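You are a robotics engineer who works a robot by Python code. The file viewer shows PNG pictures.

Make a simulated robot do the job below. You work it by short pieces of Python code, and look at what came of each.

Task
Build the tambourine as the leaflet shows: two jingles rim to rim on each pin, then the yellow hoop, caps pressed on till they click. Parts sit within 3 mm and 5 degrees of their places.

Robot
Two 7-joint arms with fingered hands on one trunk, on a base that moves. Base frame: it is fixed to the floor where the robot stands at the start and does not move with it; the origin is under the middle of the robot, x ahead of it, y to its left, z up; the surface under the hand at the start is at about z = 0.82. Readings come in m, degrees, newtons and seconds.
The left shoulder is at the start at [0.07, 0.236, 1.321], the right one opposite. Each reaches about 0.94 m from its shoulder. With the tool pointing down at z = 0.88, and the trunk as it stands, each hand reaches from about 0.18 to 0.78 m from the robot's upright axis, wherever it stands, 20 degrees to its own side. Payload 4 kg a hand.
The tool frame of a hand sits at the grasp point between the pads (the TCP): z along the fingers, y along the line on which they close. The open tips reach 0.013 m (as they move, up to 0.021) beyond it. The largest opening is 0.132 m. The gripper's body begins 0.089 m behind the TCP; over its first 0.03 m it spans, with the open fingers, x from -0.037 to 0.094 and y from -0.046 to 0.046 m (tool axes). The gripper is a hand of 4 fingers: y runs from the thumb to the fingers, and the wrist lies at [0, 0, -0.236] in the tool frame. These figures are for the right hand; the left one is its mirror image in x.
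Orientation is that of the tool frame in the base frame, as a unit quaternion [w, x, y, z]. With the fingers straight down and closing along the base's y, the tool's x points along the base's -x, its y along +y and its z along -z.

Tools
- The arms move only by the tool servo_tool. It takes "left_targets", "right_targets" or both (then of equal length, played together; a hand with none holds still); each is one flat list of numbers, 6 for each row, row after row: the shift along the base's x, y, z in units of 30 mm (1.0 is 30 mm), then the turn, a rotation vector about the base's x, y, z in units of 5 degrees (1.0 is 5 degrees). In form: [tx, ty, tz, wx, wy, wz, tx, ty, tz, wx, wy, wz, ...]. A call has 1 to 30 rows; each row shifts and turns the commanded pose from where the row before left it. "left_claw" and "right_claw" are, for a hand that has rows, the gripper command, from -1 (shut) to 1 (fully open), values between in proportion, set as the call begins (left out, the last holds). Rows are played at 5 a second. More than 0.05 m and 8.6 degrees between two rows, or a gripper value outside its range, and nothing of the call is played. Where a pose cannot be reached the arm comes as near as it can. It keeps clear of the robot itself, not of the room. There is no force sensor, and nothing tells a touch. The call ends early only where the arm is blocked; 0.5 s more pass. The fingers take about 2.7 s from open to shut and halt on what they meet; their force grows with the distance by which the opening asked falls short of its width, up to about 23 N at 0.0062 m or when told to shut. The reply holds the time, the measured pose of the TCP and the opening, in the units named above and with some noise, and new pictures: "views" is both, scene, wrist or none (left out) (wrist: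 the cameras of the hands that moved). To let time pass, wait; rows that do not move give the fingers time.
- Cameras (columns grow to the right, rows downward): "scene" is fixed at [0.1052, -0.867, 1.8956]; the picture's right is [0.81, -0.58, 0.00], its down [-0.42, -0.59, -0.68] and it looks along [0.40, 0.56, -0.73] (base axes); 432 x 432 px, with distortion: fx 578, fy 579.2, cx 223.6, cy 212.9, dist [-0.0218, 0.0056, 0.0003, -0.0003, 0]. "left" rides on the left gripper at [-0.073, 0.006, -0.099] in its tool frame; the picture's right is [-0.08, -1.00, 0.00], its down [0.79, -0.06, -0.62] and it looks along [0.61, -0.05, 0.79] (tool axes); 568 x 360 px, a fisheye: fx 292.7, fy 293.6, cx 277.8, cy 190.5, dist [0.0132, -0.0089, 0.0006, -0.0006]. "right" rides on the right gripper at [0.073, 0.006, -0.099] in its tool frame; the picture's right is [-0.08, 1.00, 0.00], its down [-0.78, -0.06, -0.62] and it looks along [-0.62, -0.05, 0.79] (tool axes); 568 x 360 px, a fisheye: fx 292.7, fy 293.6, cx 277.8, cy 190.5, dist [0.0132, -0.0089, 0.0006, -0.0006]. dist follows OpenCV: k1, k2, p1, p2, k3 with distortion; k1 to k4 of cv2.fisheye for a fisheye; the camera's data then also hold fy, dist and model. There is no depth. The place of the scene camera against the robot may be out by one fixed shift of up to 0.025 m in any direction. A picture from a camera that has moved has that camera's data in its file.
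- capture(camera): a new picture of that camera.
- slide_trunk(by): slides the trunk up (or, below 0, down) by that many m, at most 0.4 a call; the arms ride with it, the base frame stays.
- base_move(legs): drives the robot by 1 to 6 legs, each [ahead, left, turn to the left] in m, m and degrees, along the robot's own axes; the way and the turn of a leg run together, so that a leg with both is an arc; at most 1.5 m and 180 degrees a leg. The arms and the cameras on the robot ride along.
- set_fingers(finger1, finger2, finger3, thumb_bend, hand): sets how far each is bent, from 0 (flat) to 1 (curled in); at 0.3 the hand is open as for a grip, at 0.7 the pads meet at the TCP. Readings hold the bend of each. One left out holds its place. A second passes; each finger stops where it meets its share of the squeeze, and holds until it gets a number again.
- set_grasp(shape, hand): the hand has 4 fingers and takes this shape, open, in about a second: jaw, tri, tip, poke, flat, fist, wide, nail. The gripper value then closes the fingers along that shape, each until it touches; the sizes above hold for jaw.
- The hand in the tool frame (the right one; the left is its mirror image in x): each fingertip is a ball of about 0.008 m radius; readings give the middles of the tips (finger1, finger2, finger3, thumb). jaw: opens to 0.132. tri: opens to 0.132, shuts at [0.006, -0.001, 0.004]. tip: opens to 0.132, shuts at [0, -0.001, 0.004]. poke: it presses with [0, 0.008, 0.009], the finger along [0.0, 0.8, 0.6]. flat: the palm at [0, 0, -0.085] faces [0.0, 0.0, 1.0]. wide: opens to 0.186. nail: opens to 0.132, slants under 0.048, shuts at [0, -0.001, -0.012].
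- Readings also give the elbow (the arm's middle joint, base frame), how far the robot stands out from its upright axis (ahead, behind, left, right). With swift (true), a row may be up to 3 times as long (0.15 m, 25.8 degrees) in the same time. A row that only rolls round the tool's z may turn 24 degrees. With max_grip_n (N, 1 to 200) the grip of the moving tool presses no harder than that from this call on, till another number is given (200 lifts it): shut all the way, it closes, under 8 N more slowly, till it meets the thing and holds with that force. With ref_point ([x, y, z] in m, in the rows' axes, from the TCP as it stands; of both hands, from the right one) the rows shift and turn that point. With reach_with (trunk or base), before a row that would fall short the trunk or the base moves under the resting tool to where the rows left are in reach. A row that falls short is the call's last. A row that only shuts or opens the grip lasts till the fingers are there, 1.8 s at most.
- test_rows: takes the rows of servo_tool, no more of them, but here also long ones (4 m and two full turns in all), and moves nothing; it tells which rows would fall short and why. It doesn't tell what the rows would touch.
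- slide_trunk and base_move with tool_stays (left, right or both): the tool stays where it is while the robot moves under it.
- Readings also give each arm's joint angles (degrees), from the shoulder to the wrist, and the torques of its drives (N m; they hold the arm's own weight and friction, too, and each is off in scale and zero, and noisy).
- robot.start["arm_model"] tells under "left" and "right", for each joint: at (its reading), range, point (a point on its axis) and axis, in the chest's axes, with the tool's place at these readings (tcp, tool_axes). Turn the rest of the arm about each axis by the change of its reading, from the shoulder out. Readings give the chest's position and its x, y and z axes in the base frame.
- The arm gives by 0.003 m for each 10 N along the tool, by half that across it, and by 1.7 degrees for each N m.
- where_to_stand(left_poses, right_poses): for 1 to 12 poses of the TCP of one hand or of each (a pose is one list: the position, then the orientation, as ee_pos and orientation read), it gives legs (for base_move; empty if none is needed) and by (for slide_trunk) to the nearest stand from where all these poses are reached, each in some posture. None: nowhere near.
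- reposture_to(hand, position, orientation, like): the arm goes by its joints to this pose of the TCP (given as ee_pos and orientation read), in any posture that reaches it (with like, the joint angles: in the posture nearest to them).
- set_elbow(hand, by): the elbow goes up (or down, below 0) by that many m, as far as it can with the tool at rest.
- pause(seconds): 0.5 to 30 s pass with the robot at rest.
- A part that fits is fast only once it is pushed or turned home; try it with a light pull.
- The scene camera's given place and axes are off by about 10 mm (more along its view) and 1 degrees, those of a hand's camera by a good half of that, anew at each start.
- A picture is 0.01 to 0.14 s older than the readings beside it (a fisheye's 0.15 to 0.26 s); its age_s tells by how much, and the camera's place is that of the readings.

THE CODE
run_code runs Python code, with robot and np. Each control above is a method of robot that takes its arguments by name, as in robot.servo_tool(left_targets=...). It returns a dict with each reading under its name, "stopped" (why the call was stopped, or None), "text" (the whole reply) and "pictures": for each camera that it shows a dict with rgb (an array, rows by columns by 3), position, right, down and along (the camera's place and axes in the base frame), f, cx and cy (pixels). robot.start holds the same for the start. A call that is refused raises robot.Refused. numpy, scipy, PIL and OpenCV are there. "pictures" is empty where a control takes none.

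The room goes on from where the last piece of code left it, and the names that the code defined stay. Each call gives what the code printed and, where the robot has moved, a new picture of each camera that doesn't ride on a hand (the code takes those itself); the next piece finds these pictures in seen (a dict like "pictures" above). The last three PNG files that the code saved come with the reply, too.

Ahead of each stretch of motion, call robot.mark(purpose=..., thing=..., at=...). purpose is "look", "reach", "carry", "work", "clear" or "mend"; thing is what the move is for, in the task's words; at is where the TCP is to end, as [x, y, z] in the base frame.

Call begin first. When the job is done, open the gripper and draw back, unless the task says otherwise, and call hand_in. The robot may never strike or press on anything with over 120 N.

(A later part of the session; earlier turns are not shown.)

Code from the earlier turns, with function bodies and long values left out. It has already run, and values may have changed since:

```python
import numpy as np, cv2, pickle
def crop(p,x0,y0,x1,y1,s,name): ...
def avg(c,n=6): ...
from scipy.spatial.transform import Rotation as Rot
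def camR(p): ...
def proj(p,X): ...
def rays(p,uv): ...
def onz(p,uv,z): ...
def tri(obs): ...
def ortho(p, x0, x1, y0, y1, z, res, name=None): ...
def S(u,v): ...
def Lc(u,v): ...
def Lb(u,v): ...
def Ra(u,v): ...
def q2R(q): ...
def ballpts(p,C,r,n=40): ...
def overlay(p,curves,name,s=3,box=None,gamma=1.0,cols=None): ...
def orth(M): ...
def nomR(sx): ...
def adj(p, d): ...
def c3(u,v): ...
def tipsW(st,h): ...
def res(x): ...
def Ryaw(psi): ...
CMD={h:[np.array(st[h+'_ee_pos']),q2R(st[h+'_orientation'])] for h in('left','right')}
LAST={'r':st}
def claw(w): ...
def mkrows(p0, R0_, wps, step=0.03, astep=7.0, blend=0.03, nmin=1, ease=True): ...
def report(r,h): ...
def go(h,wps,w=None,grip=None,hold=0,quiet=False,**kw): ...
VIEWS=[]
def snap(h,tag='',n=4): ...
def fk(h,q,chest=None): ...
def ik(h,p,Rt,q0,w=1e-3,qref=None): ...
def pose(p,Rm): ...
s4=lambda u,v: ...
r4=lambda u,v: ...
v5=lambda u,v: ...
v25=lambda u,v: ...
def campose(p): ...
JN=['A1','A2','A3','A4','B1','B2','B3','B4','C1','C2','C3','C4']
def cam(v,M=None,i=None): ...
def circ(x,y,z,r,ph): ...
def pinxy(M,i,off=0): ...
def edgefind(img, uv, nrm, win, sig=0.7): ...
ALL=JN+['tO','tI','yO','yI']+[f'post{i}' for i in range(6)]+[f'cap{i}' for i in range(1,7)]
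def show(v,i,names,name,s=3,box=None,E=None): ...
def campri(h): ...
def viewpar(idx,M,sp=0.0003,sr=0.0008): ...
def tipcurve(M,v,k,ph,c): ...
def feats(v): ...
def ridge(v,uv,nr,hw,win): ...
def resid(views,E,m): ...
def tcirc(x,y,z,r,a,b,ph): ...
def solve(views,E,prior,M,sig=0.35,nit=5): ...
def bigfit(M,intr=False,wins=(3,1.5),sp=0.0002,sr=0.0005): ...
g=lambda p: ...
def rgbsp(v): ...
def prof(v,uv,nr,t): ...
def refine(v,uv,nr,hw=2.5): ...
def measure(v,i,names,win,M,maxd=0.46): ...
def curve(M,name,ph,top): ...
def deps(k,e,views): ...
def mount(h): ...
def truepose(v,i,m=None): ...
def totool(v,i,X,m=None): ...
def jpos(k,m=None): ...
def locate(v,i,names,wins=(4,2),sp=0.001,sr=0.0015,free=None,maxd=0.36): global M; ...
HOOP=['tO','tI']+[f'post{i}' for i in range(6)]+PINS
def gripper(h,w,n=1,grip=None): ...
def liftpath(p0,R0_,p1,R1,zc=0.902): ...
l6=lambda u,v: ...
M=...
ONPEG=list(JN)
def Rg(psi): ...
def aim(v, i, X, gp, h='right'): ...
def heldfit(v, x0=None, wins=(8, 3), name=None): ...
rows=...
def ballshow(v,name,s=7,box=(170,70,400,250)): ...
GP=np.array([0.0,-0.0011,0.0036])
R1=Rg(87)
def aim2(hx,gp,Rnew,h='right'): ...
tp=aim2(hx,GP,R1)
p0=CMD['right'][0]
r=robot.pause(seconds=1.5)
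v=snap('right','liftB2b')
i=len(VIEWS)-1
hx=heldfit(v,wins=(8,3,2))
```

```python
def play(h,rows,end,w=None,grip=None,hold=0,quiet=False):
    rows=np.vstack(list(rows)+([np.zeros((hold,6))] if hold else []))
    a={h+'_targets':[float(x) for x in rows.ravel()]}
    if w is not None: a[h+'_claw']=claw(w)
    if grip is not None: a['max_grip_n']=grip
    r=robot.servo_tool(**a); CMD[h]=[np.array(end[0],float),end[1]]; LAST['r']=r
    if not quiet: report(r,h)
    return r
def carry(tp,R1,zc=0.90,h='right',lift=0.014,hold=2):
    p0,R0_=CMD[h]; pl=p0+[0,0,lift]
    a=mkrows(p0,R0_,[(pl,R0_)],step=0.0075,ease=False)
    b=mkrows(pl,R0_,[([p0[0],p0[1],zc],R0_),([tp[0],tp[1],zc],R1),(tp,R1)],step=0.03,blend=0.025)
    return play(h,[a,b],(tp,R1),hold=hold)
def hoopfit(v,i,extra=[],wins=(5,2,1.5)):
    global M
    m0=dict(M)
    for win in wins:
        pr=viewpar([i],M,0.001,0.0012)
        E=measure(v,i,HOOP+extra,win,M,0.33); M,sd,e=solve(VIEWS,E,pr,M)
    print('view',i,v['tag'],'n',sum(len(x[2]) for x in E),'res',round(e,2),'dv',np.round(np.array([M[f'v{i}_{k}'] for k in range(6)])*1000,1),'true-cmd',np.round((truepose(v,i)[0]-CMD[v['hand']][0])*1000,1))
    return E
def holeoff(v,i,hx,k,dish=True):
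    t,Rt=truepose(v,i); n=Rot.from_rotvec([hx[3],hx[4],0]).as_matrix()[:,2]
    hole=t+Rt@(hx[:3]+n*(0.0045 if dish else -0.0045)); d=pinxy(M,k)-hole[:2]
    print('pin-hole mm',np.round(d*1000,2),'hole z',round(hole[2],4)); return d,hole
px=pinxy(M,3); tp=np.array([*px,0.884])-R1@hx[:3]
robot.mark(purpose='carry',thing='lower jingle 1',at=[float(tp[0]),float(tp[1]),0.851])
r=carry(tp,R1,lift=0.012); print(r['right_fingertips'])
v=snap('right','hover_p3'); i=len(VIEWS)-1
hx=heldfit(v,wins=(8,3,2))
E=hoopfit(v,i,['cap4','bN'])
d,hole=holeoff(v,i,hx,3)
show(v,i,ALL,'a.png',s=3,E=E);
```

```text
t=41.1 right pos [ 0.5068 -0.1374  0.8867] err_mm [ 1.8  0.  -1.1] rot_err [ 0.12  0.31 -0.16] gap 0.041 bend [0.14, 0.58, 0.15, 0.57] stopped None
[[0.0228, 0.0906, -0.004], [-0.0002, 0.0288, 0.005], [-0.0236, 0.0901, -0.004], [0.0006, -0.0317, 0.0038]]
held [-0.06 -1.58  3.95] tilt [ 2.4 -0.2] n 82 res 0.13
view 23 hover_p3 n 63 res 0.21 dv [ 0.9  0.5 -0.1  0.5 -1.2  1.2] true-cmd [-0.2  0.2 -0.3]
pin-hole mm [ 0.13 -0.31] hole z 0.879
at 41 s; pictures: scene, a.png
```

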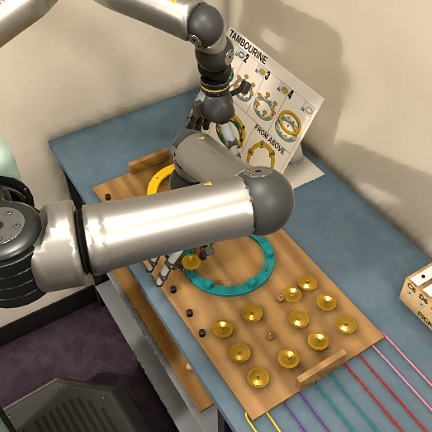

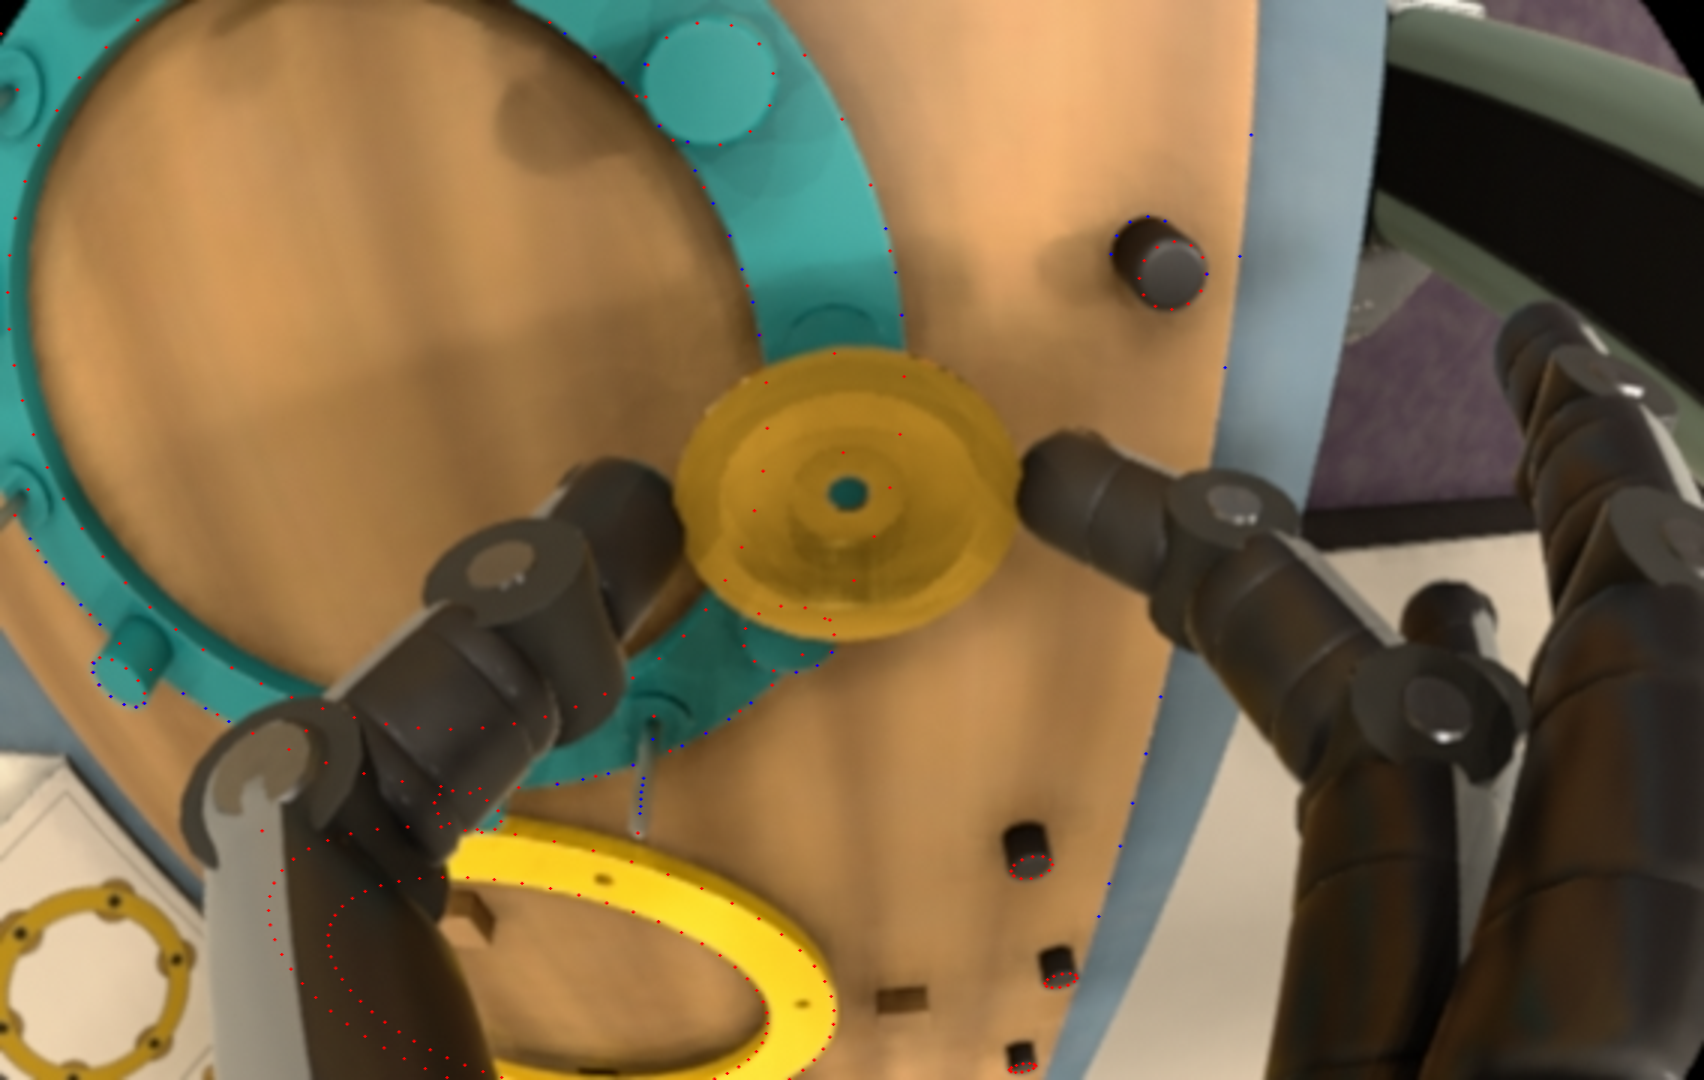

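```python
tp=CMD['right'][0]+[d[0],d[1],0.8705-hole[2]]
r=go('right',[(tp,R1)],step=0.006,hold=2)
v=snap('right','tip_p3'); i=len(VIEWS)-1
hx=heldfit(v,x0=hx,wins=(4,2))
E=hoopfit(v,i,['cap4','bN'])
d,hole=holeoff(v,i,hx,3)
c=cam(v,M,i)
overlay(v,[proj(c,[[*pinxy(M,3),z] for z in (0.866,0.868,0.870)]),proj(c,circ(*hole,0.0026,np.arange(12)*np.pi/6))],'a.png',s=16,box=(250,135,315,195),cols=[(255,0,0),(0,0,255)]);
```

```text
t=42.2 right pos [ 0.5058 -0.1372  0.8789] err_mm [ 0.7  0.5 -0.4] rot_err [ 0.28  0.14 -0.08] gap 0.041 bend [0.14, 0.58, 0.15, 0.57] stopped None
held [-0.07 -1.58  3.95] tilt [ 2.3 -0.2] n 80 res 0.13
view 24 tip_p3 n 57 res 0.11 dv [ 1.3  0.1 -1.1  0.2 -0.7 -0.3] true-cmd [-0.1 -0.6  0.8]
pin-hole mm [-0.12  0.74] hole z 0.8716
at 42 s; pictures: scene, a.png
```

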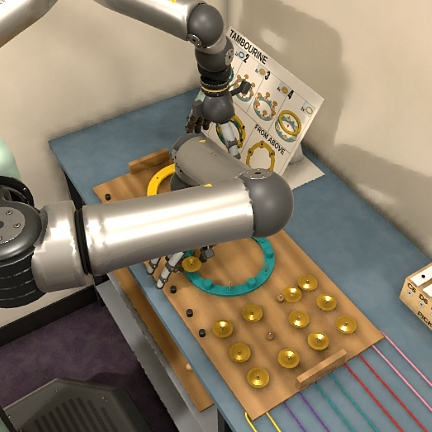

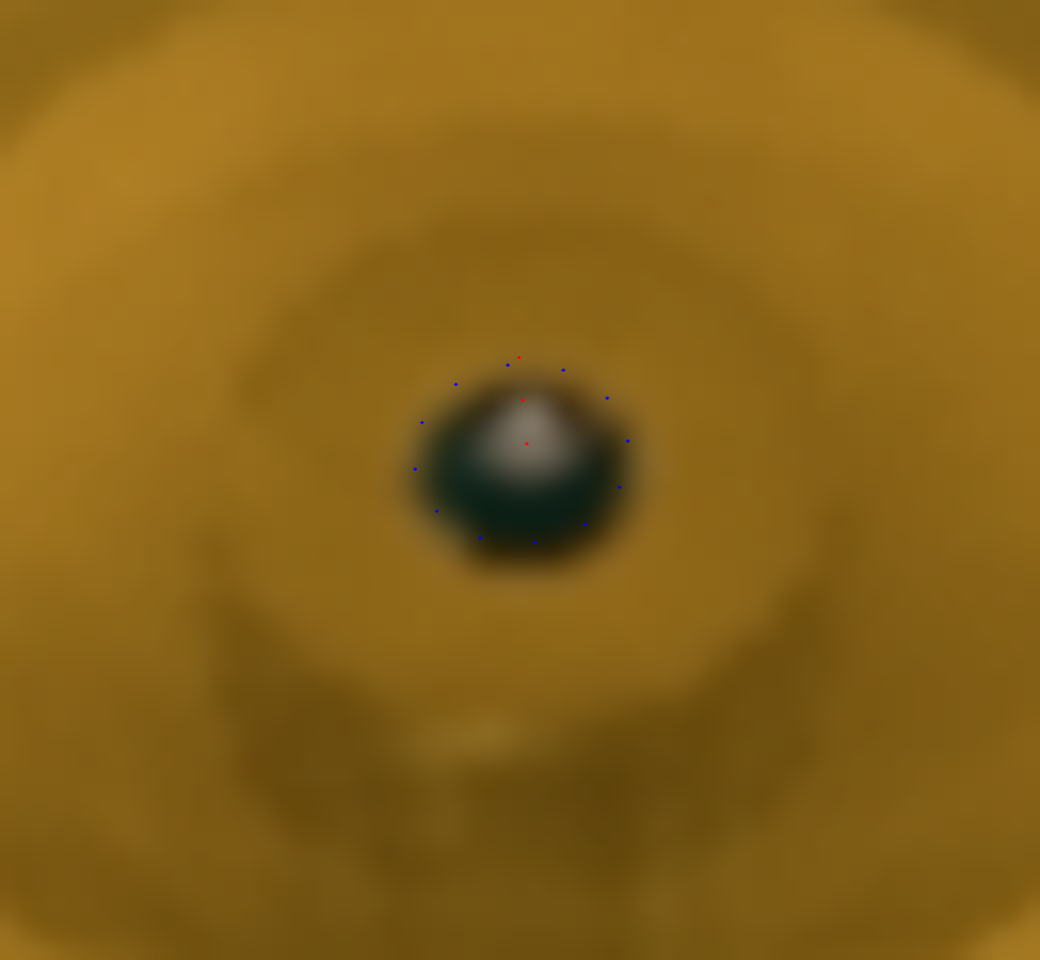

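```python
def holeoff(v,i,hx,k,dish=True):
    t,Rt=truepose(v,i); n=Rot.from_rotvec([hx[3],hx[4],0]).as_matrix()[:,2]
    hole=t+Rt@(hx[:3]+n*(0.0036 if dish else -0.0036)); d=pinxy(M,k)-hole[:2]
    print('pin-hole mm',np.round(d*1000,2),'hole z',round(hole[2],4)); return d,hole
tp=CMD['right'][0]+[d[0]*0.5,d[1]*0.5,-0.007]
r=go('right',[(tp,R1)],step=0.004,hold=2)
v=snap('right','on_p3'); i=len(VIEWS)-1
hx0=hx; hx=heldfit(v,x0=hx,wins=(6,2))
E=hoopfit(v,i,['cap4','bN'])
d,hole=holeoff(v,i,hx,3)
crop(v,230,115,335,215,8,'a.png')
if np.linalg.norm(hx[:3]-hx0[:3])<0.001:
    tp=CMD['right'][0]+[0,0,0.8440-(hole[2]+0.0036)]
    r=go('right',[(tp,R1)],step=0.008,hold=2)
    v=snap('right','seat_p3'); i=len(VIEWS)-1
    hx=heldfit(v,x0=hx,wins=(6,2))
    E=hoopfit(v,i,['cap4','bN'])
    d,hole=holeoff(v,i,hx,3)
    show(v,i,ALL,'b.png',s=3,E=E);
```

```text
t=43.3 right pos [ 0.5049 -0.1377  0.872 ] err_mm [-0.2 -0.3 -0.3] rot_err [ 0.2   0.22 -0.  ] gap 0.041 bend [0.14, 0.58, 0.15, 0.57] stopped None
held [-0.05 -1.59  3.86] tilt [ 2.2 -0.1] n 75 res 0.12
view 25 on_p3 n 56 res 0.13 dv [ 3.1 -0.6 -0.6  0.2  1.4 -0.5] true-cmd [-0.4 -0.8  0.3]
pin-hole mm [0.2  0.61] hole z 0.865
t=44.8 right pos [ 0.5059 -0.1367  0.8476] err_mm [ 0.8  0.7 -0.1] rot_err [ 0.2   0.22 -0.  ] gap 0.041 bend [0.14, 0.58, 0.15, 0.57] stopped None
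held [ 0.19 -1.52  3.55] tilt [2.2 0.3] n 73 res 0.12
view 26 seat_p3 n 60 res 0.2 dv [ 1.1  0.8 -1.1  1.  -1.3 -0.1] true-cmd [-0.2 -0.3  0.9]
pin-hole mm [0.11 0.32] hole z 0.8413
at 45 s; pictures: scene, a.png, b.png
```

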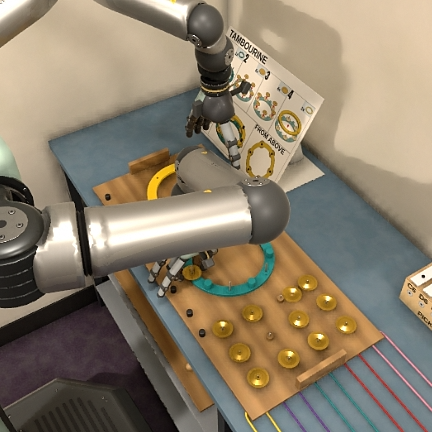

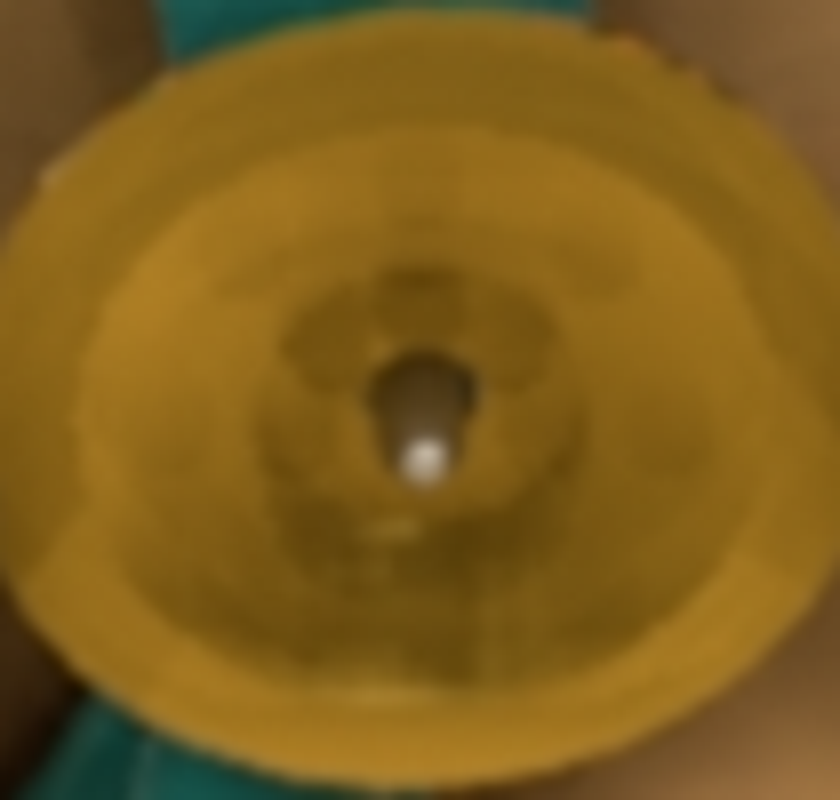

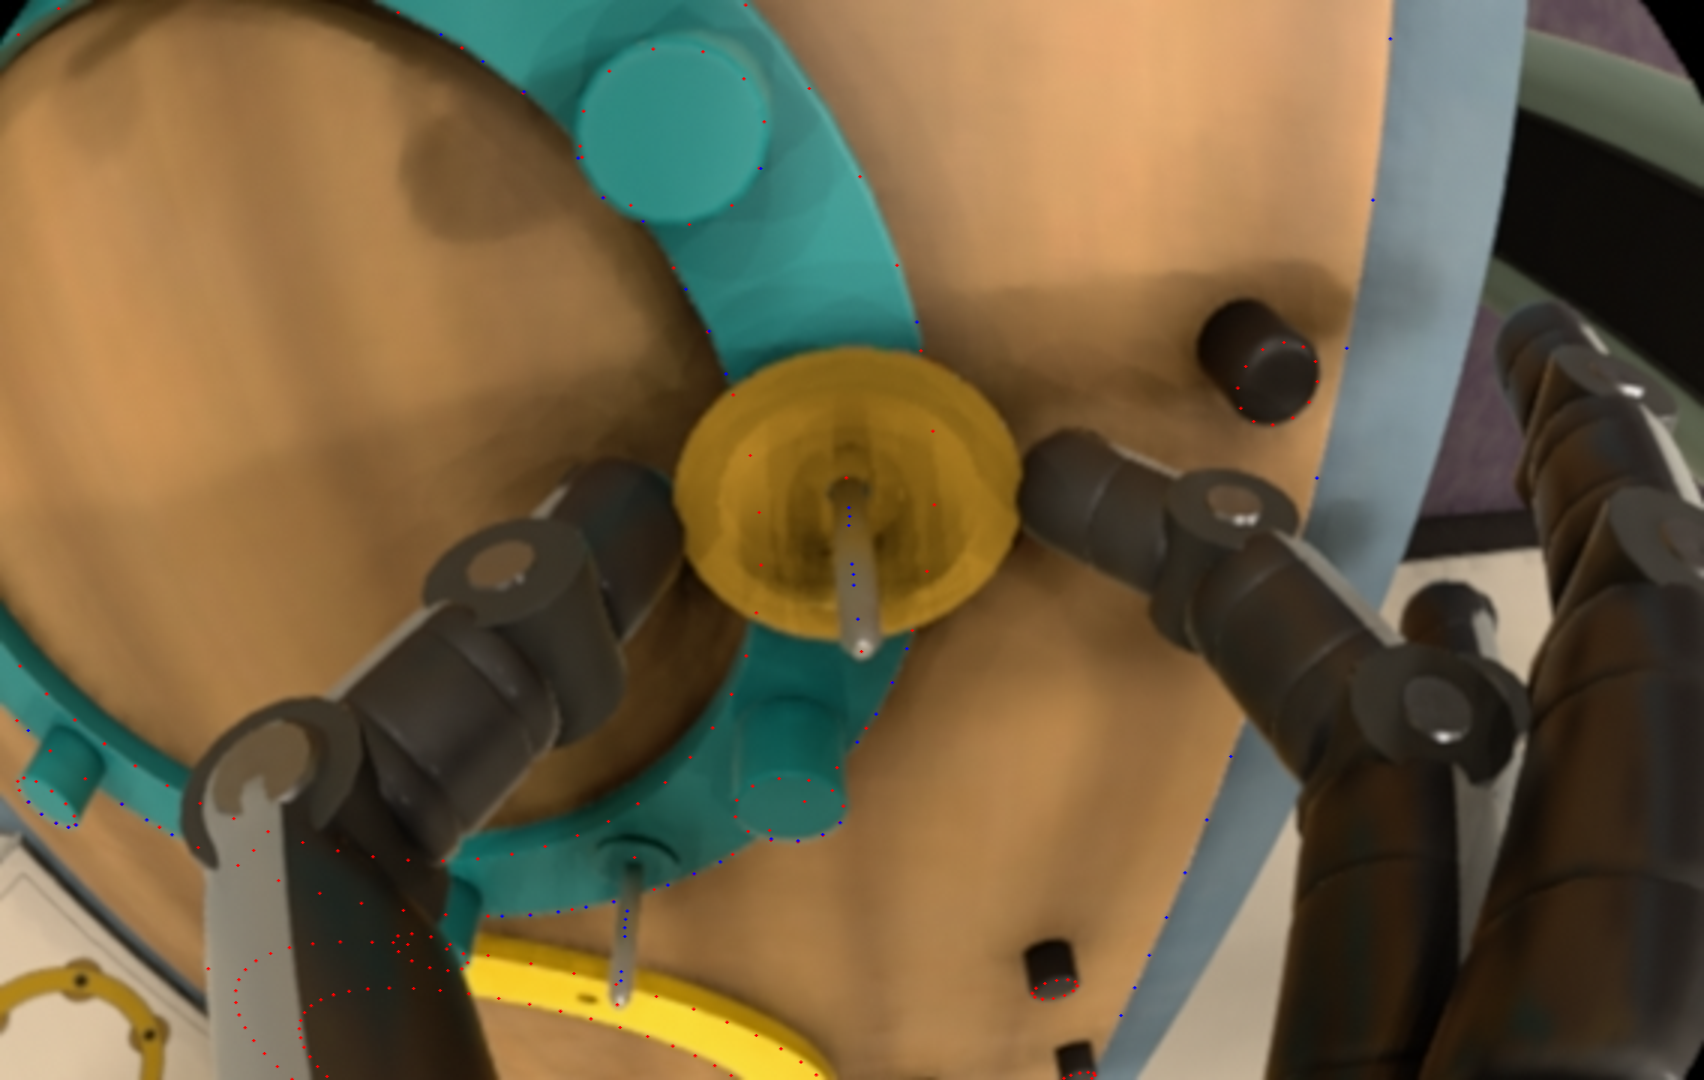

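```python
robot.mark(purpose='clear',thing='lower jingle 1',at=[float(CMD['right'][0][0]),float(CMD['right'][0][1]),0.90])
r=gripper('right',0.054,n=2); print(r['right_fingertips'])
v=snap('right','rel_p3'); i=len(VIEWS)-1
hx2=heldfit(v,x0=hx,wins=(8,3,2))
E=hoopfit(v,i,['bN'])
d,hole=holeoff(v,i,hx2,3)
crop(v,150,60,450,300,4,'a.png')
PLACED={3:1}
FALLEN=np.array([0.663,-0.305,0.834])
def obstacles(skip=None):
    # (name,x,y,radius,top)
    ob=[]
    for k in JN:
        x,y,z=jpos(k)
        if k==skip: continue
        ob.append((k+'peg',x,y,0.002,0.850))
        if k in ONPEG: ob.append((k,x,y,0.022,z+0.0004)); ob.append((k+'c',x,y,0.010,0.8445))
        else: ob.append((k+'ped',x,y,0.008,0.8395))
    if FALLEN is not None and skip!='F': ob.append(('F',FALLEN[0],FALLEN[1],0.022,0.838))
    for k in range(6):
        ob.append((f'post{k}',*pinxy(M,k,30),0.0085,M['pz']))
        if skip!=k:
            ob.append((f'pin{k}',*pinxy(M,k),0.002,0.870))
            if PLACED.get(k,0): ob.append((f'J{k}',*pinxy(M,k),0.022,0.8445))
    for a in np.arange(48)*np.pi/24:
        ob.append(('teal',M['tx']+0.098*np.cos(a),M['ty']+0.098*np.sin(a),0.012,0.837))
        ob.append(('yel',M['yx']+0.098*np.cos(a),M['yy']+0.098*np.sin(a),0.012,M['yz']+0.0073*np.sin(a)+0.001))
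    for k in range(1,7): ob.append((f'cap{k}',M[f'c{k}x'],M[f'c{k}y'],0.006,0.841))
    for x in np.arange(0.52,0.645,0.005): ob.append(('handle',x,-0.492-0.05*(x-0.58),0.007,0.872))
    return ob
def handballs():
    B=[]
    def seg(a,b,r,n=5): B.extend([np.r_[np.array(a)+(np.array(b)-a)*t,r] for t in np.linspace(0,1,n)])
    seg([0,-0.0366,0.004],[0,-0.052,-0.018],0.010); seg([0,-0.052,-0.018],[0,-0.068,-0.045],0.012)
    seg([0,0.0357,0.005],[0,0.051,-0.008],0.008); seg([0,0.051,-0.008],[0,0.068,-0.035],0.010)
    for s in(-1,1):
        seg([s*0.023,0.091,-0.0035],[s*0.023,0.082,-0.035],0.008); seg([s*0.023,0.099,-0.008],[s*0.023,0.091,-0.0035],0.008,3)
    return np.array(B)
def clearance(X,psi,skip,B=None):
    B=handballs() if B is None else B; Rm=Rg(psi); P_=X-Rm@GP+B[:,:3]@Rm.T; best=(1,'')
    for n,x,y,rad,top in obstacles(skip):
        dh=np.maximum(np.hypot(P_[:,0]-x,P_[:,1]-y)-rad,0); dz=np.maximum(P_[:,2]-top,0)
        c=(np.hypot(dh,dz)-B[:,3]).min()
        if c<best[0]: best=(c,n)
    return round(best[0]*1000,1),best[1]
for k in(0,1,2,4,5):
    print('pin',k,[(psi,*clearance(np.array([*pinxy(M,k),0.843]),psi,k)) for psi in range(17,160,10)])
for k in('A1','B4','C2','C3'):
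    print(k,[(psi,*clearance(jpos(k),psi,k)) for psi in range(27,150,15)])
```

```text
t=46.7 right pos [ 0.5059 -0.1367  0.8478] err_mm [0.8 0.7 0.1] rot_err [ 0.2   0.22 -0.  ] gap 0.0523 bend [0.03, 0.54, 0.02, 0.54] stopped None
[[0.0229, 0.0996, -0.0103], [0.0006, 0.0341, 0.0058], [-0.023, 0.1012, -0.0114], [-0.0003, -0.036, 0.0044]]
held [ 0.23 -1.42  3.93] tilt [2.2 0.4] n 84 res 0.12
view 27 rel_p3 n 60 res 0.17 dv [ 1.1  0.7 -1.1  0.7 -1.4 -0.2] true-cmd [-0.2 -0.4  1. ]
pin-hole mm [0.22 0.48] hole z 0.841
pin 0 [(17, np.float64(-8.0), 'post0'), (27, np.float64(-4.3), 'post0'), (37, np.float64(-4.2), 'pin1'), (47, np.float64(0.8), 'pin1'), (57, np.float64(10.4), 'teal'), (67, np.float64(12.6), 'teal'), (77, np.float64(13.9), 'teal'), (87, np.float64(14.6), 'teal'), (97, np.float64(13.7), 'teal'), (107, np.float64(12.8), 'teal'), (117, np.float64(10.5), 'teal'), (127, np.float64(0.4), 'pin5'), (137, np.float64(-3.7), 'pin5'), (147, np.float64(-4.5), 'post5'), (157, np.float64(-8.0), 'post5')]
pin 1 [(17, np.float64(-2.7), 'teal'), (27, np.float64(-5.5), 'teal'), (37, np.float64(-10.0), 'post0'), (47, np.float64(-10.0), 'post0'), (57, np.float64(-5.5), 'teal'), (67, np.float64(-8.0), 'post1'), (77, np.float64(-8.0), 'post1'), (87, np.float64(-4.3), 'post1'), (97, np.float64(-4.2), 'pin2'), (107, np.float64(0.8), 'pin2'), (117, np.float64(10.4), 'teal'), (127, np.float64(12.6), 'teal'), (137, np.float64(11.4), 'yel'), (147, np.float64(6.5), 'yel'), (157, np.float64(3.4), 'yel')]
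pin 2 [(17, np.float64(3.3), 'yel'), (27, np.float64(9.9), 'yel'), (37, np.float64(11.7), 'cap3'), (47, np.float64(10.5), 'teal'), (57, np.float64(7.1), 'teal'), (67, np.float64(2.3), 'teal'), (77, np.float64(-2.7), 'teal'), (87, np.float64(-5.5), 'teal'), (97, np.float64(-10.0), 'post1'), (107, np.float64(-10.0), 'post1'), (117, np.float64(-5.5), 'teal'), (127, np.float64(-8.0), 'post2'), (137, np.float64(-8.0), 'post2'), (147, np.float64(-4.3), 'post2'), (157, np.float64(-4.2), 'pin3')]
pin 4 [(17, np.float64(-3.7), 'pin3'), (27, np.float64(-4.5), 'post3'), (37, np.float64(-8.0), 'post3'), (47, np.float64(-8.0), 'post3'), (57, np.float64(-5.5), 'teal'), (67, np.float64(-10.0), 'post4'), (77, np.float64(-10.0), 'post4'), (87, np.float64(-5.5), 'teal'), (97, np.float64(-2.4), 'teal'), (107, np.float64(2.3), 'A1'), (117, np.float64(0.8), 'A1'), (127, np.float64(0.8), 'A1'), (137, np.float64(1.1), 'A1'), (147, np.float64(-0.5), 'A1peg'), (157, np.float64(0.8), 'A1')]
pin 5 [(17, np.float64(7.2), 'F'), (27, np.float64(9.6), 'F'), (37, np.float64(13.7), 'F'), (47, np.float64(12.8), 'teal'), (57, np.float64(10.5), 'teal'), (67, np.float64(0.4), 'pin4'), (77, np.float64(-3.7), 'pin4'), (87, np.float64(-4.5), 'post4'), (97, np.float64(-8.0), 'post4'), (107, np.float64(-8.0), 'post4'), (117, np.float64(-5.5), 'teal'), (127, np.float64(-10.0), 'post5'), (137, np.float64(-10.0), 'post5'), (147, np.float64(-5.5), 'teal'), (157, np.float64(-2.4), 'teal')]
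A1 [(27, np.float64(6.9), 'B1'), (42, np.float64(2.3), 'cap6'), (57, np.float64(-4.7), 'cap6'), (72, np.float64(-3.4), 'cap6'), (87, np.float64(4.8), 'cap6'), (102, np.float64(8.7), 'A2'), (117, np.float64(15.3), 'A2'), (132, np.float64(18.0), 'B1'), (147, np.float64(8.3), 'B1')]
B4 [(27, np.float64(1.2), 'A3peg'), (42, np.float64(7.8), 'F'), (57, np.float64(-1.2), 'A3peg'), (72, np.float64(4.7), 'B3c'), (87, np.float64(5.8), 'B3'), (102, np.float64(1.6), 'C3'), (117, np.float64(-1.2), 'C3peg'), (132, np.float64(1.6), 'C3'), (147, np.float64(1.2), 'C3peg')]
C2 [(27, np.float64(-12.0), 'handle'), (42, np.float64(-4.9), 'handle'), (57, np.float64(-1.2), 'B1peg'), (72, np.float64(4.7), 'C1c'), (87, np.float64(3.7), 'C3'), (102, np.float64(4.7), 'C1c'), (117, np.float64(7.5), 'C1'), (132, np.float64(4.5), 'handle'), (147, np.float64(-10.0), 'handle')]
C3 [(27, np.float64(-9.1), 'handle'), (42, np.float64(5.3), 'handle'), (57, np.float64(-1.2), 'B2peg'), (72, np.float64(1.6), 'C2'), (87, np.float64(3.0), 'C2'), (102, np.float64(-8.0), 'handle'), (117, np.float64(-6.1), 'handle'), (132, np.float64(-8.0), 'handle'), (147, np.float64(-10.0), 'handle')]
at 47 s; pictures: scene, a.png
```

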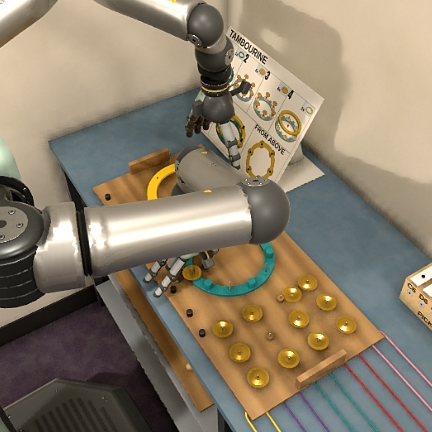

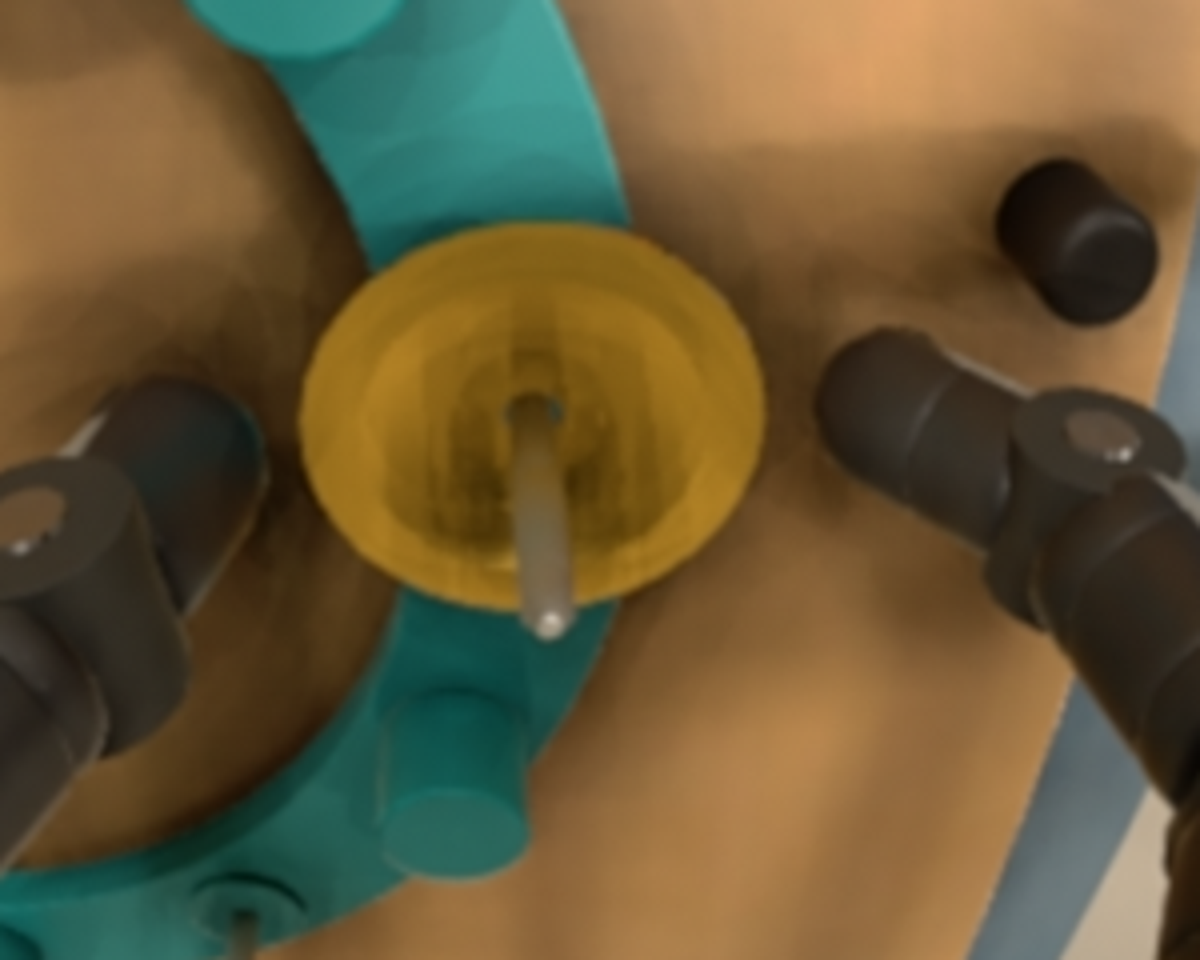

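```python
_measure1=measure
def measure(v,i,names,win,M,maxd=0.46):
    out=_measure1(v,i,names,win,M,maxd); c=cam(v,M,i); Fv=feats(v); H,W=v['rgb'].shape[:2]
    for name in('tO','tI'):
        if name not in names: continue
        n=120; ph=(np.arange(n)+.5)*2*np.pi/n; top=np.ones(n,bool); X=curve(M,name,ph,top); dv=c['position']-X; D=np.linalg.norm(dv,axis=1)
        N=np.c_[np.cos(ph),np.sin(ph),np.zeros(n)]*(-1 if name[-1]=='I' else 1)
        uv=proj(c,X); tg=proj(c,curve(M,name,ph+1e-4,top))-uv; nr=np.c_[tg[:,1],-tg[:,0]]; nr/=np.linalg.norm(nr,axis=1)[:,None]
        nr*=np.sign((nr*(proj(c,X+N*1e-4)-uv)).sum(1))[:,None]
        side=((proj(c,X-[0,0,0.008])-uv)*nr).sum(1)
        ok=(side>3.5)&(uv[:,0]>8)&(uv[:,0]<W-8)&(uv[:,1]>6)&(uv[:,1]<H-6)&(D<maxd)&(np.hypot(uv[:,0]-v['cx'],uv[:,1]-v['cy'])<290)
        ii=np.where(ok)[0]; ii=ii[Fv['mask'][uv[ii,1].astype(int),uv[ii,0].astype(int)]==0]
        if len(ii)<3: continue
        d,g=edgefind(Fv['lum'],uv[ii],nr[ii],min(win,2.5)); u=uv[ii]+d[:,None]*nr[ii]
        pr=prof(v,u,nr[ii],np.array([-2.,1.8])); k=(g>4)&(pr[:,0,1]>pr[:,0,0]*1.5)&(pr[:,1,1]>pr[:,1,0]*1.3)
        if k.sum()>=3: out.append((i,name,ph[ii][k],top[ii][k],u[k],nr[ii][k],g[k]))
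    return out
GP=np.array([0.0,-0.0014,0.0036]); ZC=0.897
def transit(tp,R1,h='right',up=0.03,down=0.025,zc=None):
    zc=zc or ZC; p0,R0_=CMD[h]
    return mkrows(p0,R0_,[([p0[0],p0[1],zc],R0_),([tp[0],tp[1],zc],R1),(tp,R1)],step=0.03,blend=0.018)
def reach(k,psi,label,left=None):
    R1=Rg(psi); X=jpos(k); tp=X-R1@GP-[0,0,0.0005]
    print('clearance',clearance(X,psi,k))
    robot.mark(purpose='reach',thing=label,at=[float(x) for x in tp])
    a=transit(tp+[0,0,0.016],R1); b=mkrows(tp+[0,0,0.016],R1,[(tp,R1)],step=0.009,ease=False); rows=np.vstack([a,b,np.zeros((2,6))])
    args=dict(right_targets=[float(x) for x in rows.ravel()])
    if left is not None:
        lr=mkrows(*CMD['left'],[left],nmin=len(rows)-4); lr=np.vstack([lr,np.zeros((len(rows)-len(lr),6))]); args['left_targets']=[float(x) for x in lr.ravel()]; CMD['left']=[np.array(left[0]),left[1]]
    r=robot.servo_tool(**args); LAST['r']=r; CMD['right']=[tp,R1]; report(r,'right')
    v=snap('right','at'+k); hx=heldfit(v,wins=(10,4,2),name='a.png'); return hx
def grasp(k,hx):
    R1=CMD['right'][1]; tp=aim2(hx,GP,R1); e=np.linalg.norm(tp-CMD['right'][0]); assert e<0.0045,e
    if e>0.0006: go('right',[(tp,R1)],quiet=True)
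    r=gripper('right',0.039,n=3,grip=3)
    if k in ONPEG: ONPEG.remove(k)
    v=snap('right','grip'+k); hx=heldfit(v,wins=(5,2),name='a.png')
    assert 0.0400<r['right_finger_gap']<0.0435 and np.linalg.norm(hx[:3]-GP)<0.002
    return hx
def bring(k,psi,hx,dish,label):
    R1=Rg(psi); px=pinxy(M,k); zr=0.8835 if dish else 0.8815; tp=np.array([*px,zr])-R1@hx[:3]
    print('clearance',clearance(np.array([*px,0.845]),psi,k))
    robot.mark(purpose='carry',thing=label,at=[float(tp[0]),float(tp[1]),0.849])
    r=carry(tp,R1,lift=0.015)
    v=snap('right',f'hover_p{k}'); i=len(VIEWS)-1
    hx=heldfit(v,x0=hx,wins=(8,3,2)); E=hoopfit(v,i); d,hole=holeoff(v,i,hx,k,dish)
    show(v,i,ALL[12:],'b.png',s=2,E=E)
    return hx,d,hole,sum(len(e[2]) for e in E)
def tipcheck(k,hx,d,hole,dish):
    R1=CMD['right'][1]; tp=CMD['right'][0]+[d[0],d[1],0.8712-hole[2]]
    go('right',[(tp,R1)],step=0.007,hold=2)
    v=snap('right',f'tip_p{k}'); i=len(VIEWS)-1
    hx=heldfit(v,x0=hx,wins=(4,2)); E=hoopfit(v,i); d,hole=holeoff(v,i,hx,k,dish); c=cam(v,M,i); u=proj(c,hole)[0]
    overlay(v,[proj(c,[[*pinxy(M,k),z] for z in (0.866,0.868,0.870)]),proj(c,circ(*hole,0.0026,np.arange(12)*np.pi/6))],'c.png',s=12,box=(u[0]-20,u[1]-20,u[0]+20,u[1]+20),cols=[(255,0,0),(0,0,255)])
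    return hx,d,hole
def seat(k,hx,d,hole,dish,label):
    R1=CMD['right'][1]; p0=CMD['right'][0]; zh=0.8414 if dish else 0.8503
    p1=p0+[d[0]*0.7,d[1]*0.7,-0.001]; p2=p1+[0,0,-0.006]; p3=np.r_[p2[:2],p0[2]+zh-hole[2]-0.0003]
    play('right',[mkrows(p0,R1,[(p1,R1)]),mkrows(p1,R1,[(p2,R1)],step=0.003,ease=False),mkrows(p2,R1,[(p3,R1)],step=0.008)],(p3,R1),hold=2)
    v=snap('right',f'seat_p{k}'); i=len(VIEWS)-1
    h1=heldfit(v,x0=hx,wins=(6,2),name='a.png'); E=hoopfit(v,i); d,hole=holeoff(v,i,h1,k,dish)
    assert np.linalg.norm(h1[:3]-hx[:3])<0.002 and np.linalg.norm(d)<0.0015
    robot.mark(purpose='clear',thing=label,at=[float(p3[0]),float(p3[1]),ZC])
    gripper('right',0.054,n=1); PLACED[k]=PLACED.get(k,0)+1
    v=snap('right',f'rel_p{k}'); i=len(VIEWS)-1
    h2=heldfit(v,x0=h1,wins=(8,3,2)); E=hoopfit(v,i); holeoff(v,i,h2,k,dish); crop(v,150,60,450,300,3,'a.png')
for ii in (23,24,25,26,27):
    E=hoopfit(VIEWS[ii],ii); holeoff(VIEWS[ii],ii,heldfit(VIEWS[ii],wins=(5,2)),3)
hx=reach('A1',117,'lower jingle 2',left=([0.63,0.17,1.03],Ryaw(0)))
print(LAST['r']['left_elbow'],LAST['r']['left_ee_pos'])
hx=grasp('A1',hx)
print([(psi,*clearance(np.array([*pinxy(M,4),0.845]),psi,4)) for psi in range(107,140,5)])
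```

```text
view 23 hover_p3 n 72 res 0.19 dv [ 0.8  0.4 -0.5  0.8 -0.7 -0. ] true-cmd [-0.3 -0.2 40.1]
held [-0.06 -1.58  3.95] tilt [ 2.4 -0.2] n 82 res 0.13
pin-hole mm [0.1  0.04] hole z 0.8801
view 24 tip_p3 n 67 res 0.17 dv [ 1.4  0.2 -1.3  0.7 -1.1 -0.6] true-cmd [-0.1 -1.  32.6]
held [-0.07 -1.58  3.95] tilt [ 2.3 -0.2] n 80 res 0.13
pin-hole mm [-0.1   0.82] hole z 0.8727
view 25 on_p3 n 63 res 0.16 dv [ 3.2 -0.6 -0.6  0.3  0.6 -1.2] true-cmd [-0.4 -0.8 24.9]
held [-0.05 -1.59  3.86] tilt [ 2.2 -0.1] n 75 res 0.11
pin-hole mm [0.21 0.63] hole z 0.8651
view 26 seat_p3 n 78 res 0.3 dv [ 1.2  0.8 -1.2  0.9 -1.9 -0.9] true-cmd [-0.2 -0.3  0.9]
held [ 0.19 -1.52  3.55] tilt [2.2 0.3] n 73 res 0.12
pin-hole mm [0.11 0.38] hole z 0.8414
view 27 rel_p3 n 79 res 0.24 dv [ 1.2  0.8 -1.2  0.6 -1.9 -0.9] true-cmd [-0.2 -0.4  1.1]
held [ 0.23 -1.42  3.93] tilt [2.2 0.4] n 84 res 0.12
pin-hole mm [0.24 0.51] hole z 0.8411
clearance (np.float64(15.5), 'A2')
t=50.2 right pos [ 0.4775 -0.3003  0.8465] err_mm [ 0.8  0.3 -0.4] rot_err [0.09 0.05 0.07] gap 0.0523 bend [0.01, 0.54, 0.02, 0.54] stopped None
held [-1.66 -0.52  2.73] tilt [1.6 0.6] n 90 res 0.14
[0.4163, 0.3558, 1.4274] [0.6256, 0.1712, 1.0317]
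t=52.3 right pos [ 0.4766 -0.3003  0.8464] err_mm [ 1.5 -0.8 -1.4] rot_err [0.09 0.05 0.07] gap 0.0389 bend [0.02, 0.58, 0.01, 0.58] stopped None
held [ 0.28 -0.81  3.35] tilt [2.1 0.2] n 81 res 0.11
Traceback (most recent call last):
  File "code42", line 72, in <module>
    hx=grasp('A1',hx)
  File "code42", line 39, in grasp
    assert 0.0400<r['right_finger_gap']<0.0435 and np.linalg.norm(hx[:3]-GP)<0.002
           ^^^^^^^^^^^^^^^^^^^^^^^^^^^^^^^^^^^^^^^^^^^^^^^^^^^^^^^^^^^^^^^^^^^^^^^
AssertionError
at 52 s; pictures: scene, a.png
```

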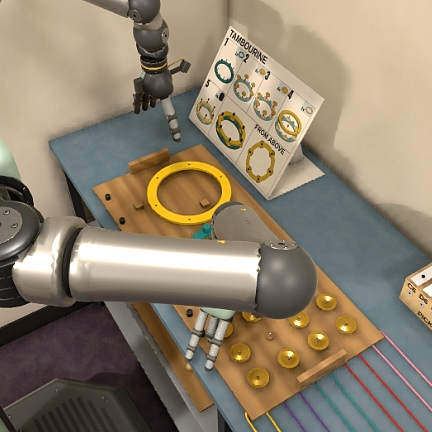

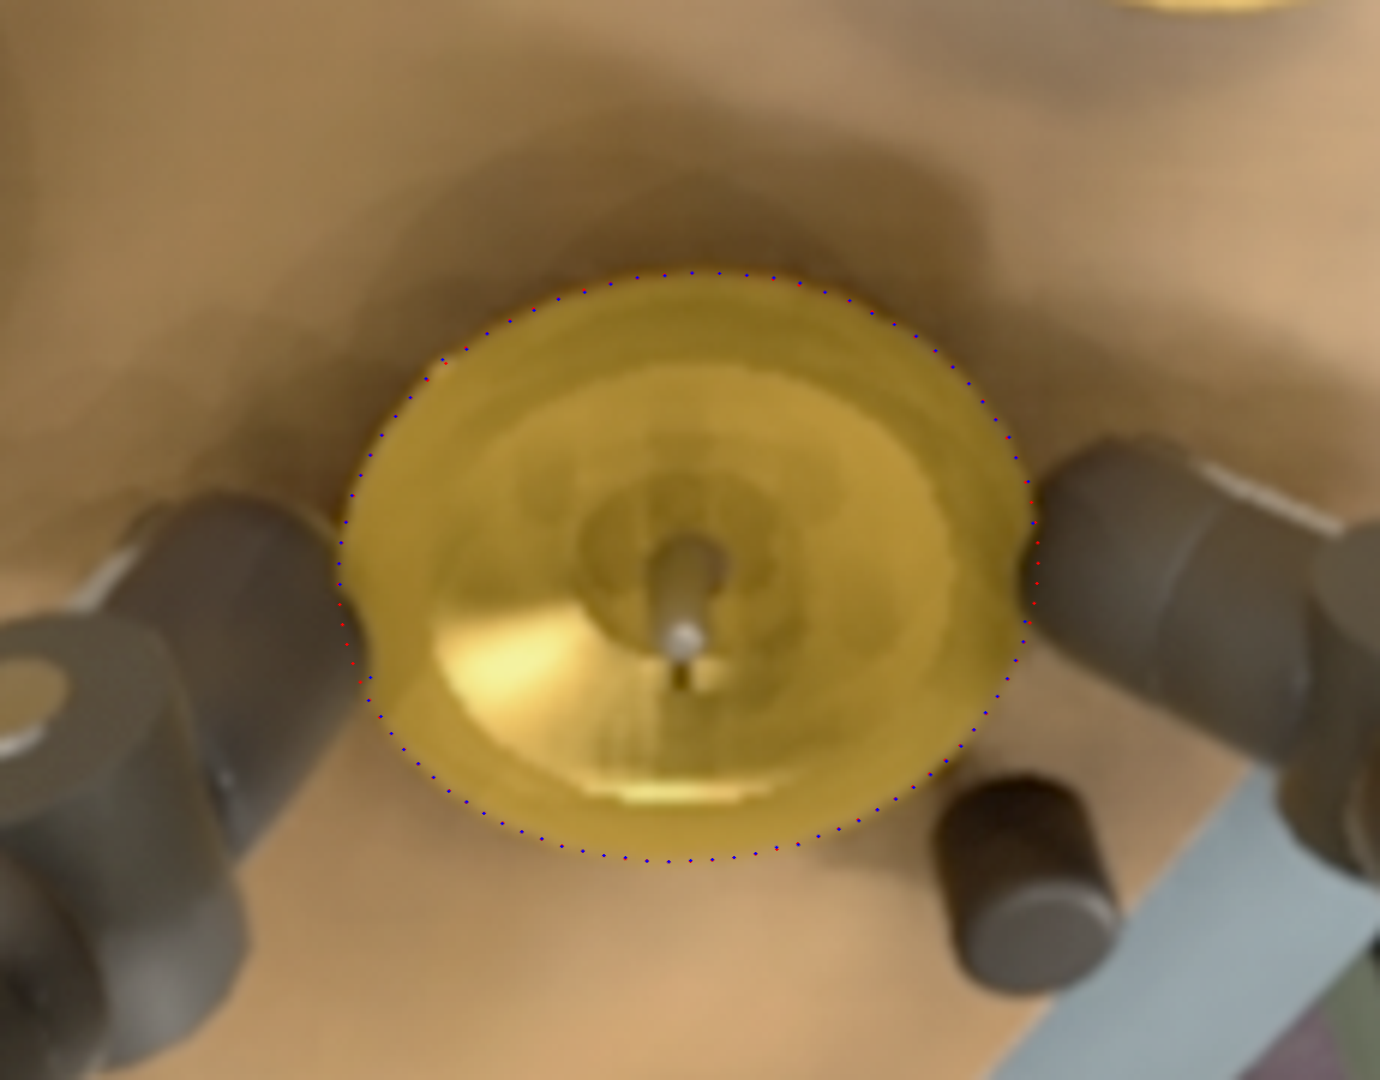

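```python
hx=heldfit(VIEWS[-1],wins=(5,2))
R1=CMD['right'][1]; p0=CMD['right'][0]
px=pinxy(M,4); robot.mark(purpose='carry',thing='lower jingle 2',at=[float(px[0]),float(px[1]),0.849])
r=go('right',[(p0+R1@[0,-0.0005,0]+[0,0,0.001],R1),(p0+R1@[0,-0.0005,0]+[0,0,0.006],R1)],step=0.003,ease=False,hold=2,blend=0.0003); print(r['right_fingertips'])
v=snap('right','liftA1'); hx=heldfit(v,x0=hx,wins=(6,2),name='a.png')
print([(psi,*clearance(np.array([*pinxy(M,4),0.845]),psi,4)) for psi in range(107,140,5)])
```

```text
held [ 0.28 -0.81  3.35] tilt [2.1 0.2] n 81 res 0.11
t=53.4 right pos [ 0.4761 -0.2994  0.8527] err_mm [ 0.5 -0.1 -1.1] rot_err [ 0.03 -0.04  0.07] gap 0.0399 bend [0.02, 0.58, 0.02, 0.58] stopped None
[[0.0228, 0.1023, -0.0119], [-0.0007, 0.0281, 0.0052], [-0.0229, 0.1001, -0.0105], [-0.0004, -0.0282, 0.0026]]
held [ 0.38 -0.92  3.45] tilt [2.8 0.1] n 77 res 0.12
[(107, np.float64(3.1), 'teal'), (112, np.float64(5.4), 'teal'), (117, np.float64(3.6), 'A1peg'), (122, np.float64(0.3), 'A1peg'), (127, np.float64(3.0), 'A1peg'), (132, np.float64(9.7), 'A1peg'), (137, np.float64(13.2), 'teal')]
at 53 s; pictures: scene, a.png
```

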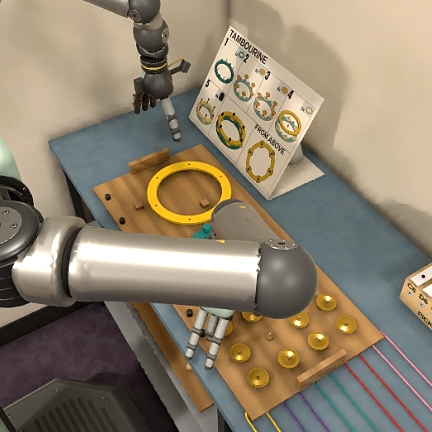

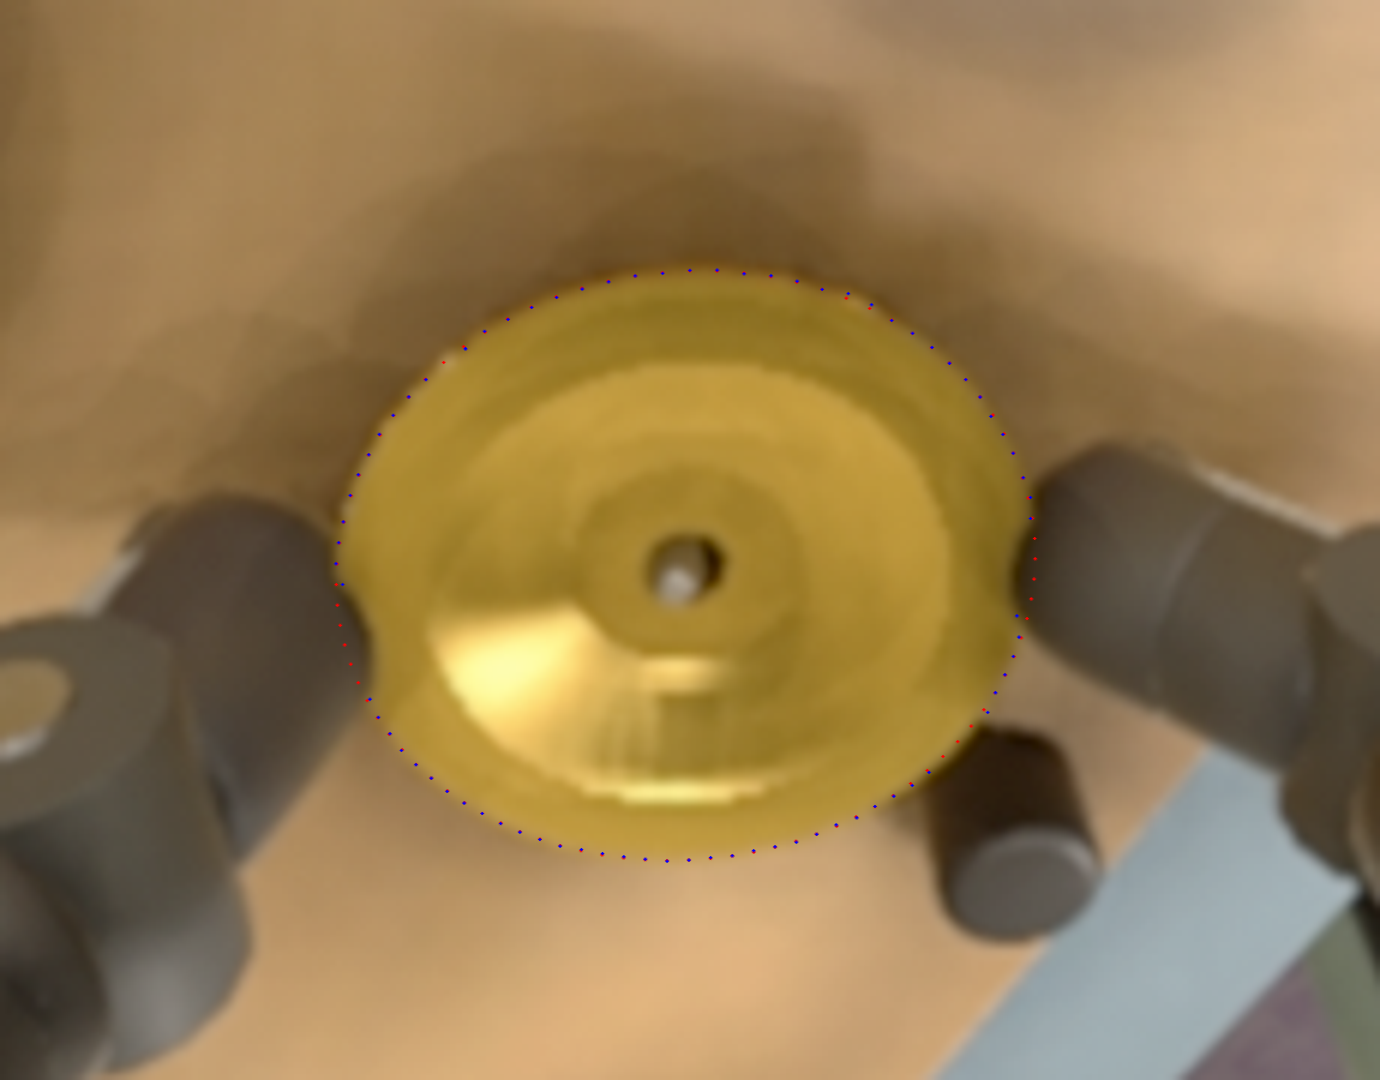

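```python
r=gripper('right',0.0345,n=2,grip=3); print(r['right_fingertips'])
v=snap('right','liftA1b'); hx=heldfit(v,x0=hx,wins=(6,2),name='a.png')
```

```text
t=54.3 right pos [ 0.4759 -0.2994  0.8525] err_mm [ 0.3 -0.1 -1.3] rot_err [0.09 0.05 0.07] gap 0.0384 bend [0.1, 0.59, 0.08, 0.58] stopped None
[[0.0231, 0.093, -0.005], [-0.0001, 0.0277, 0.0055], [-0.0228, 0.0959, -0.0061], [0.0004, -0.0287, 0.0045]]
held [ 0.4  -1.25  3.23] tilt [ 3.2 -0.1] n 74 res 0.13
at 54 s; pictures: scene, a.png
```

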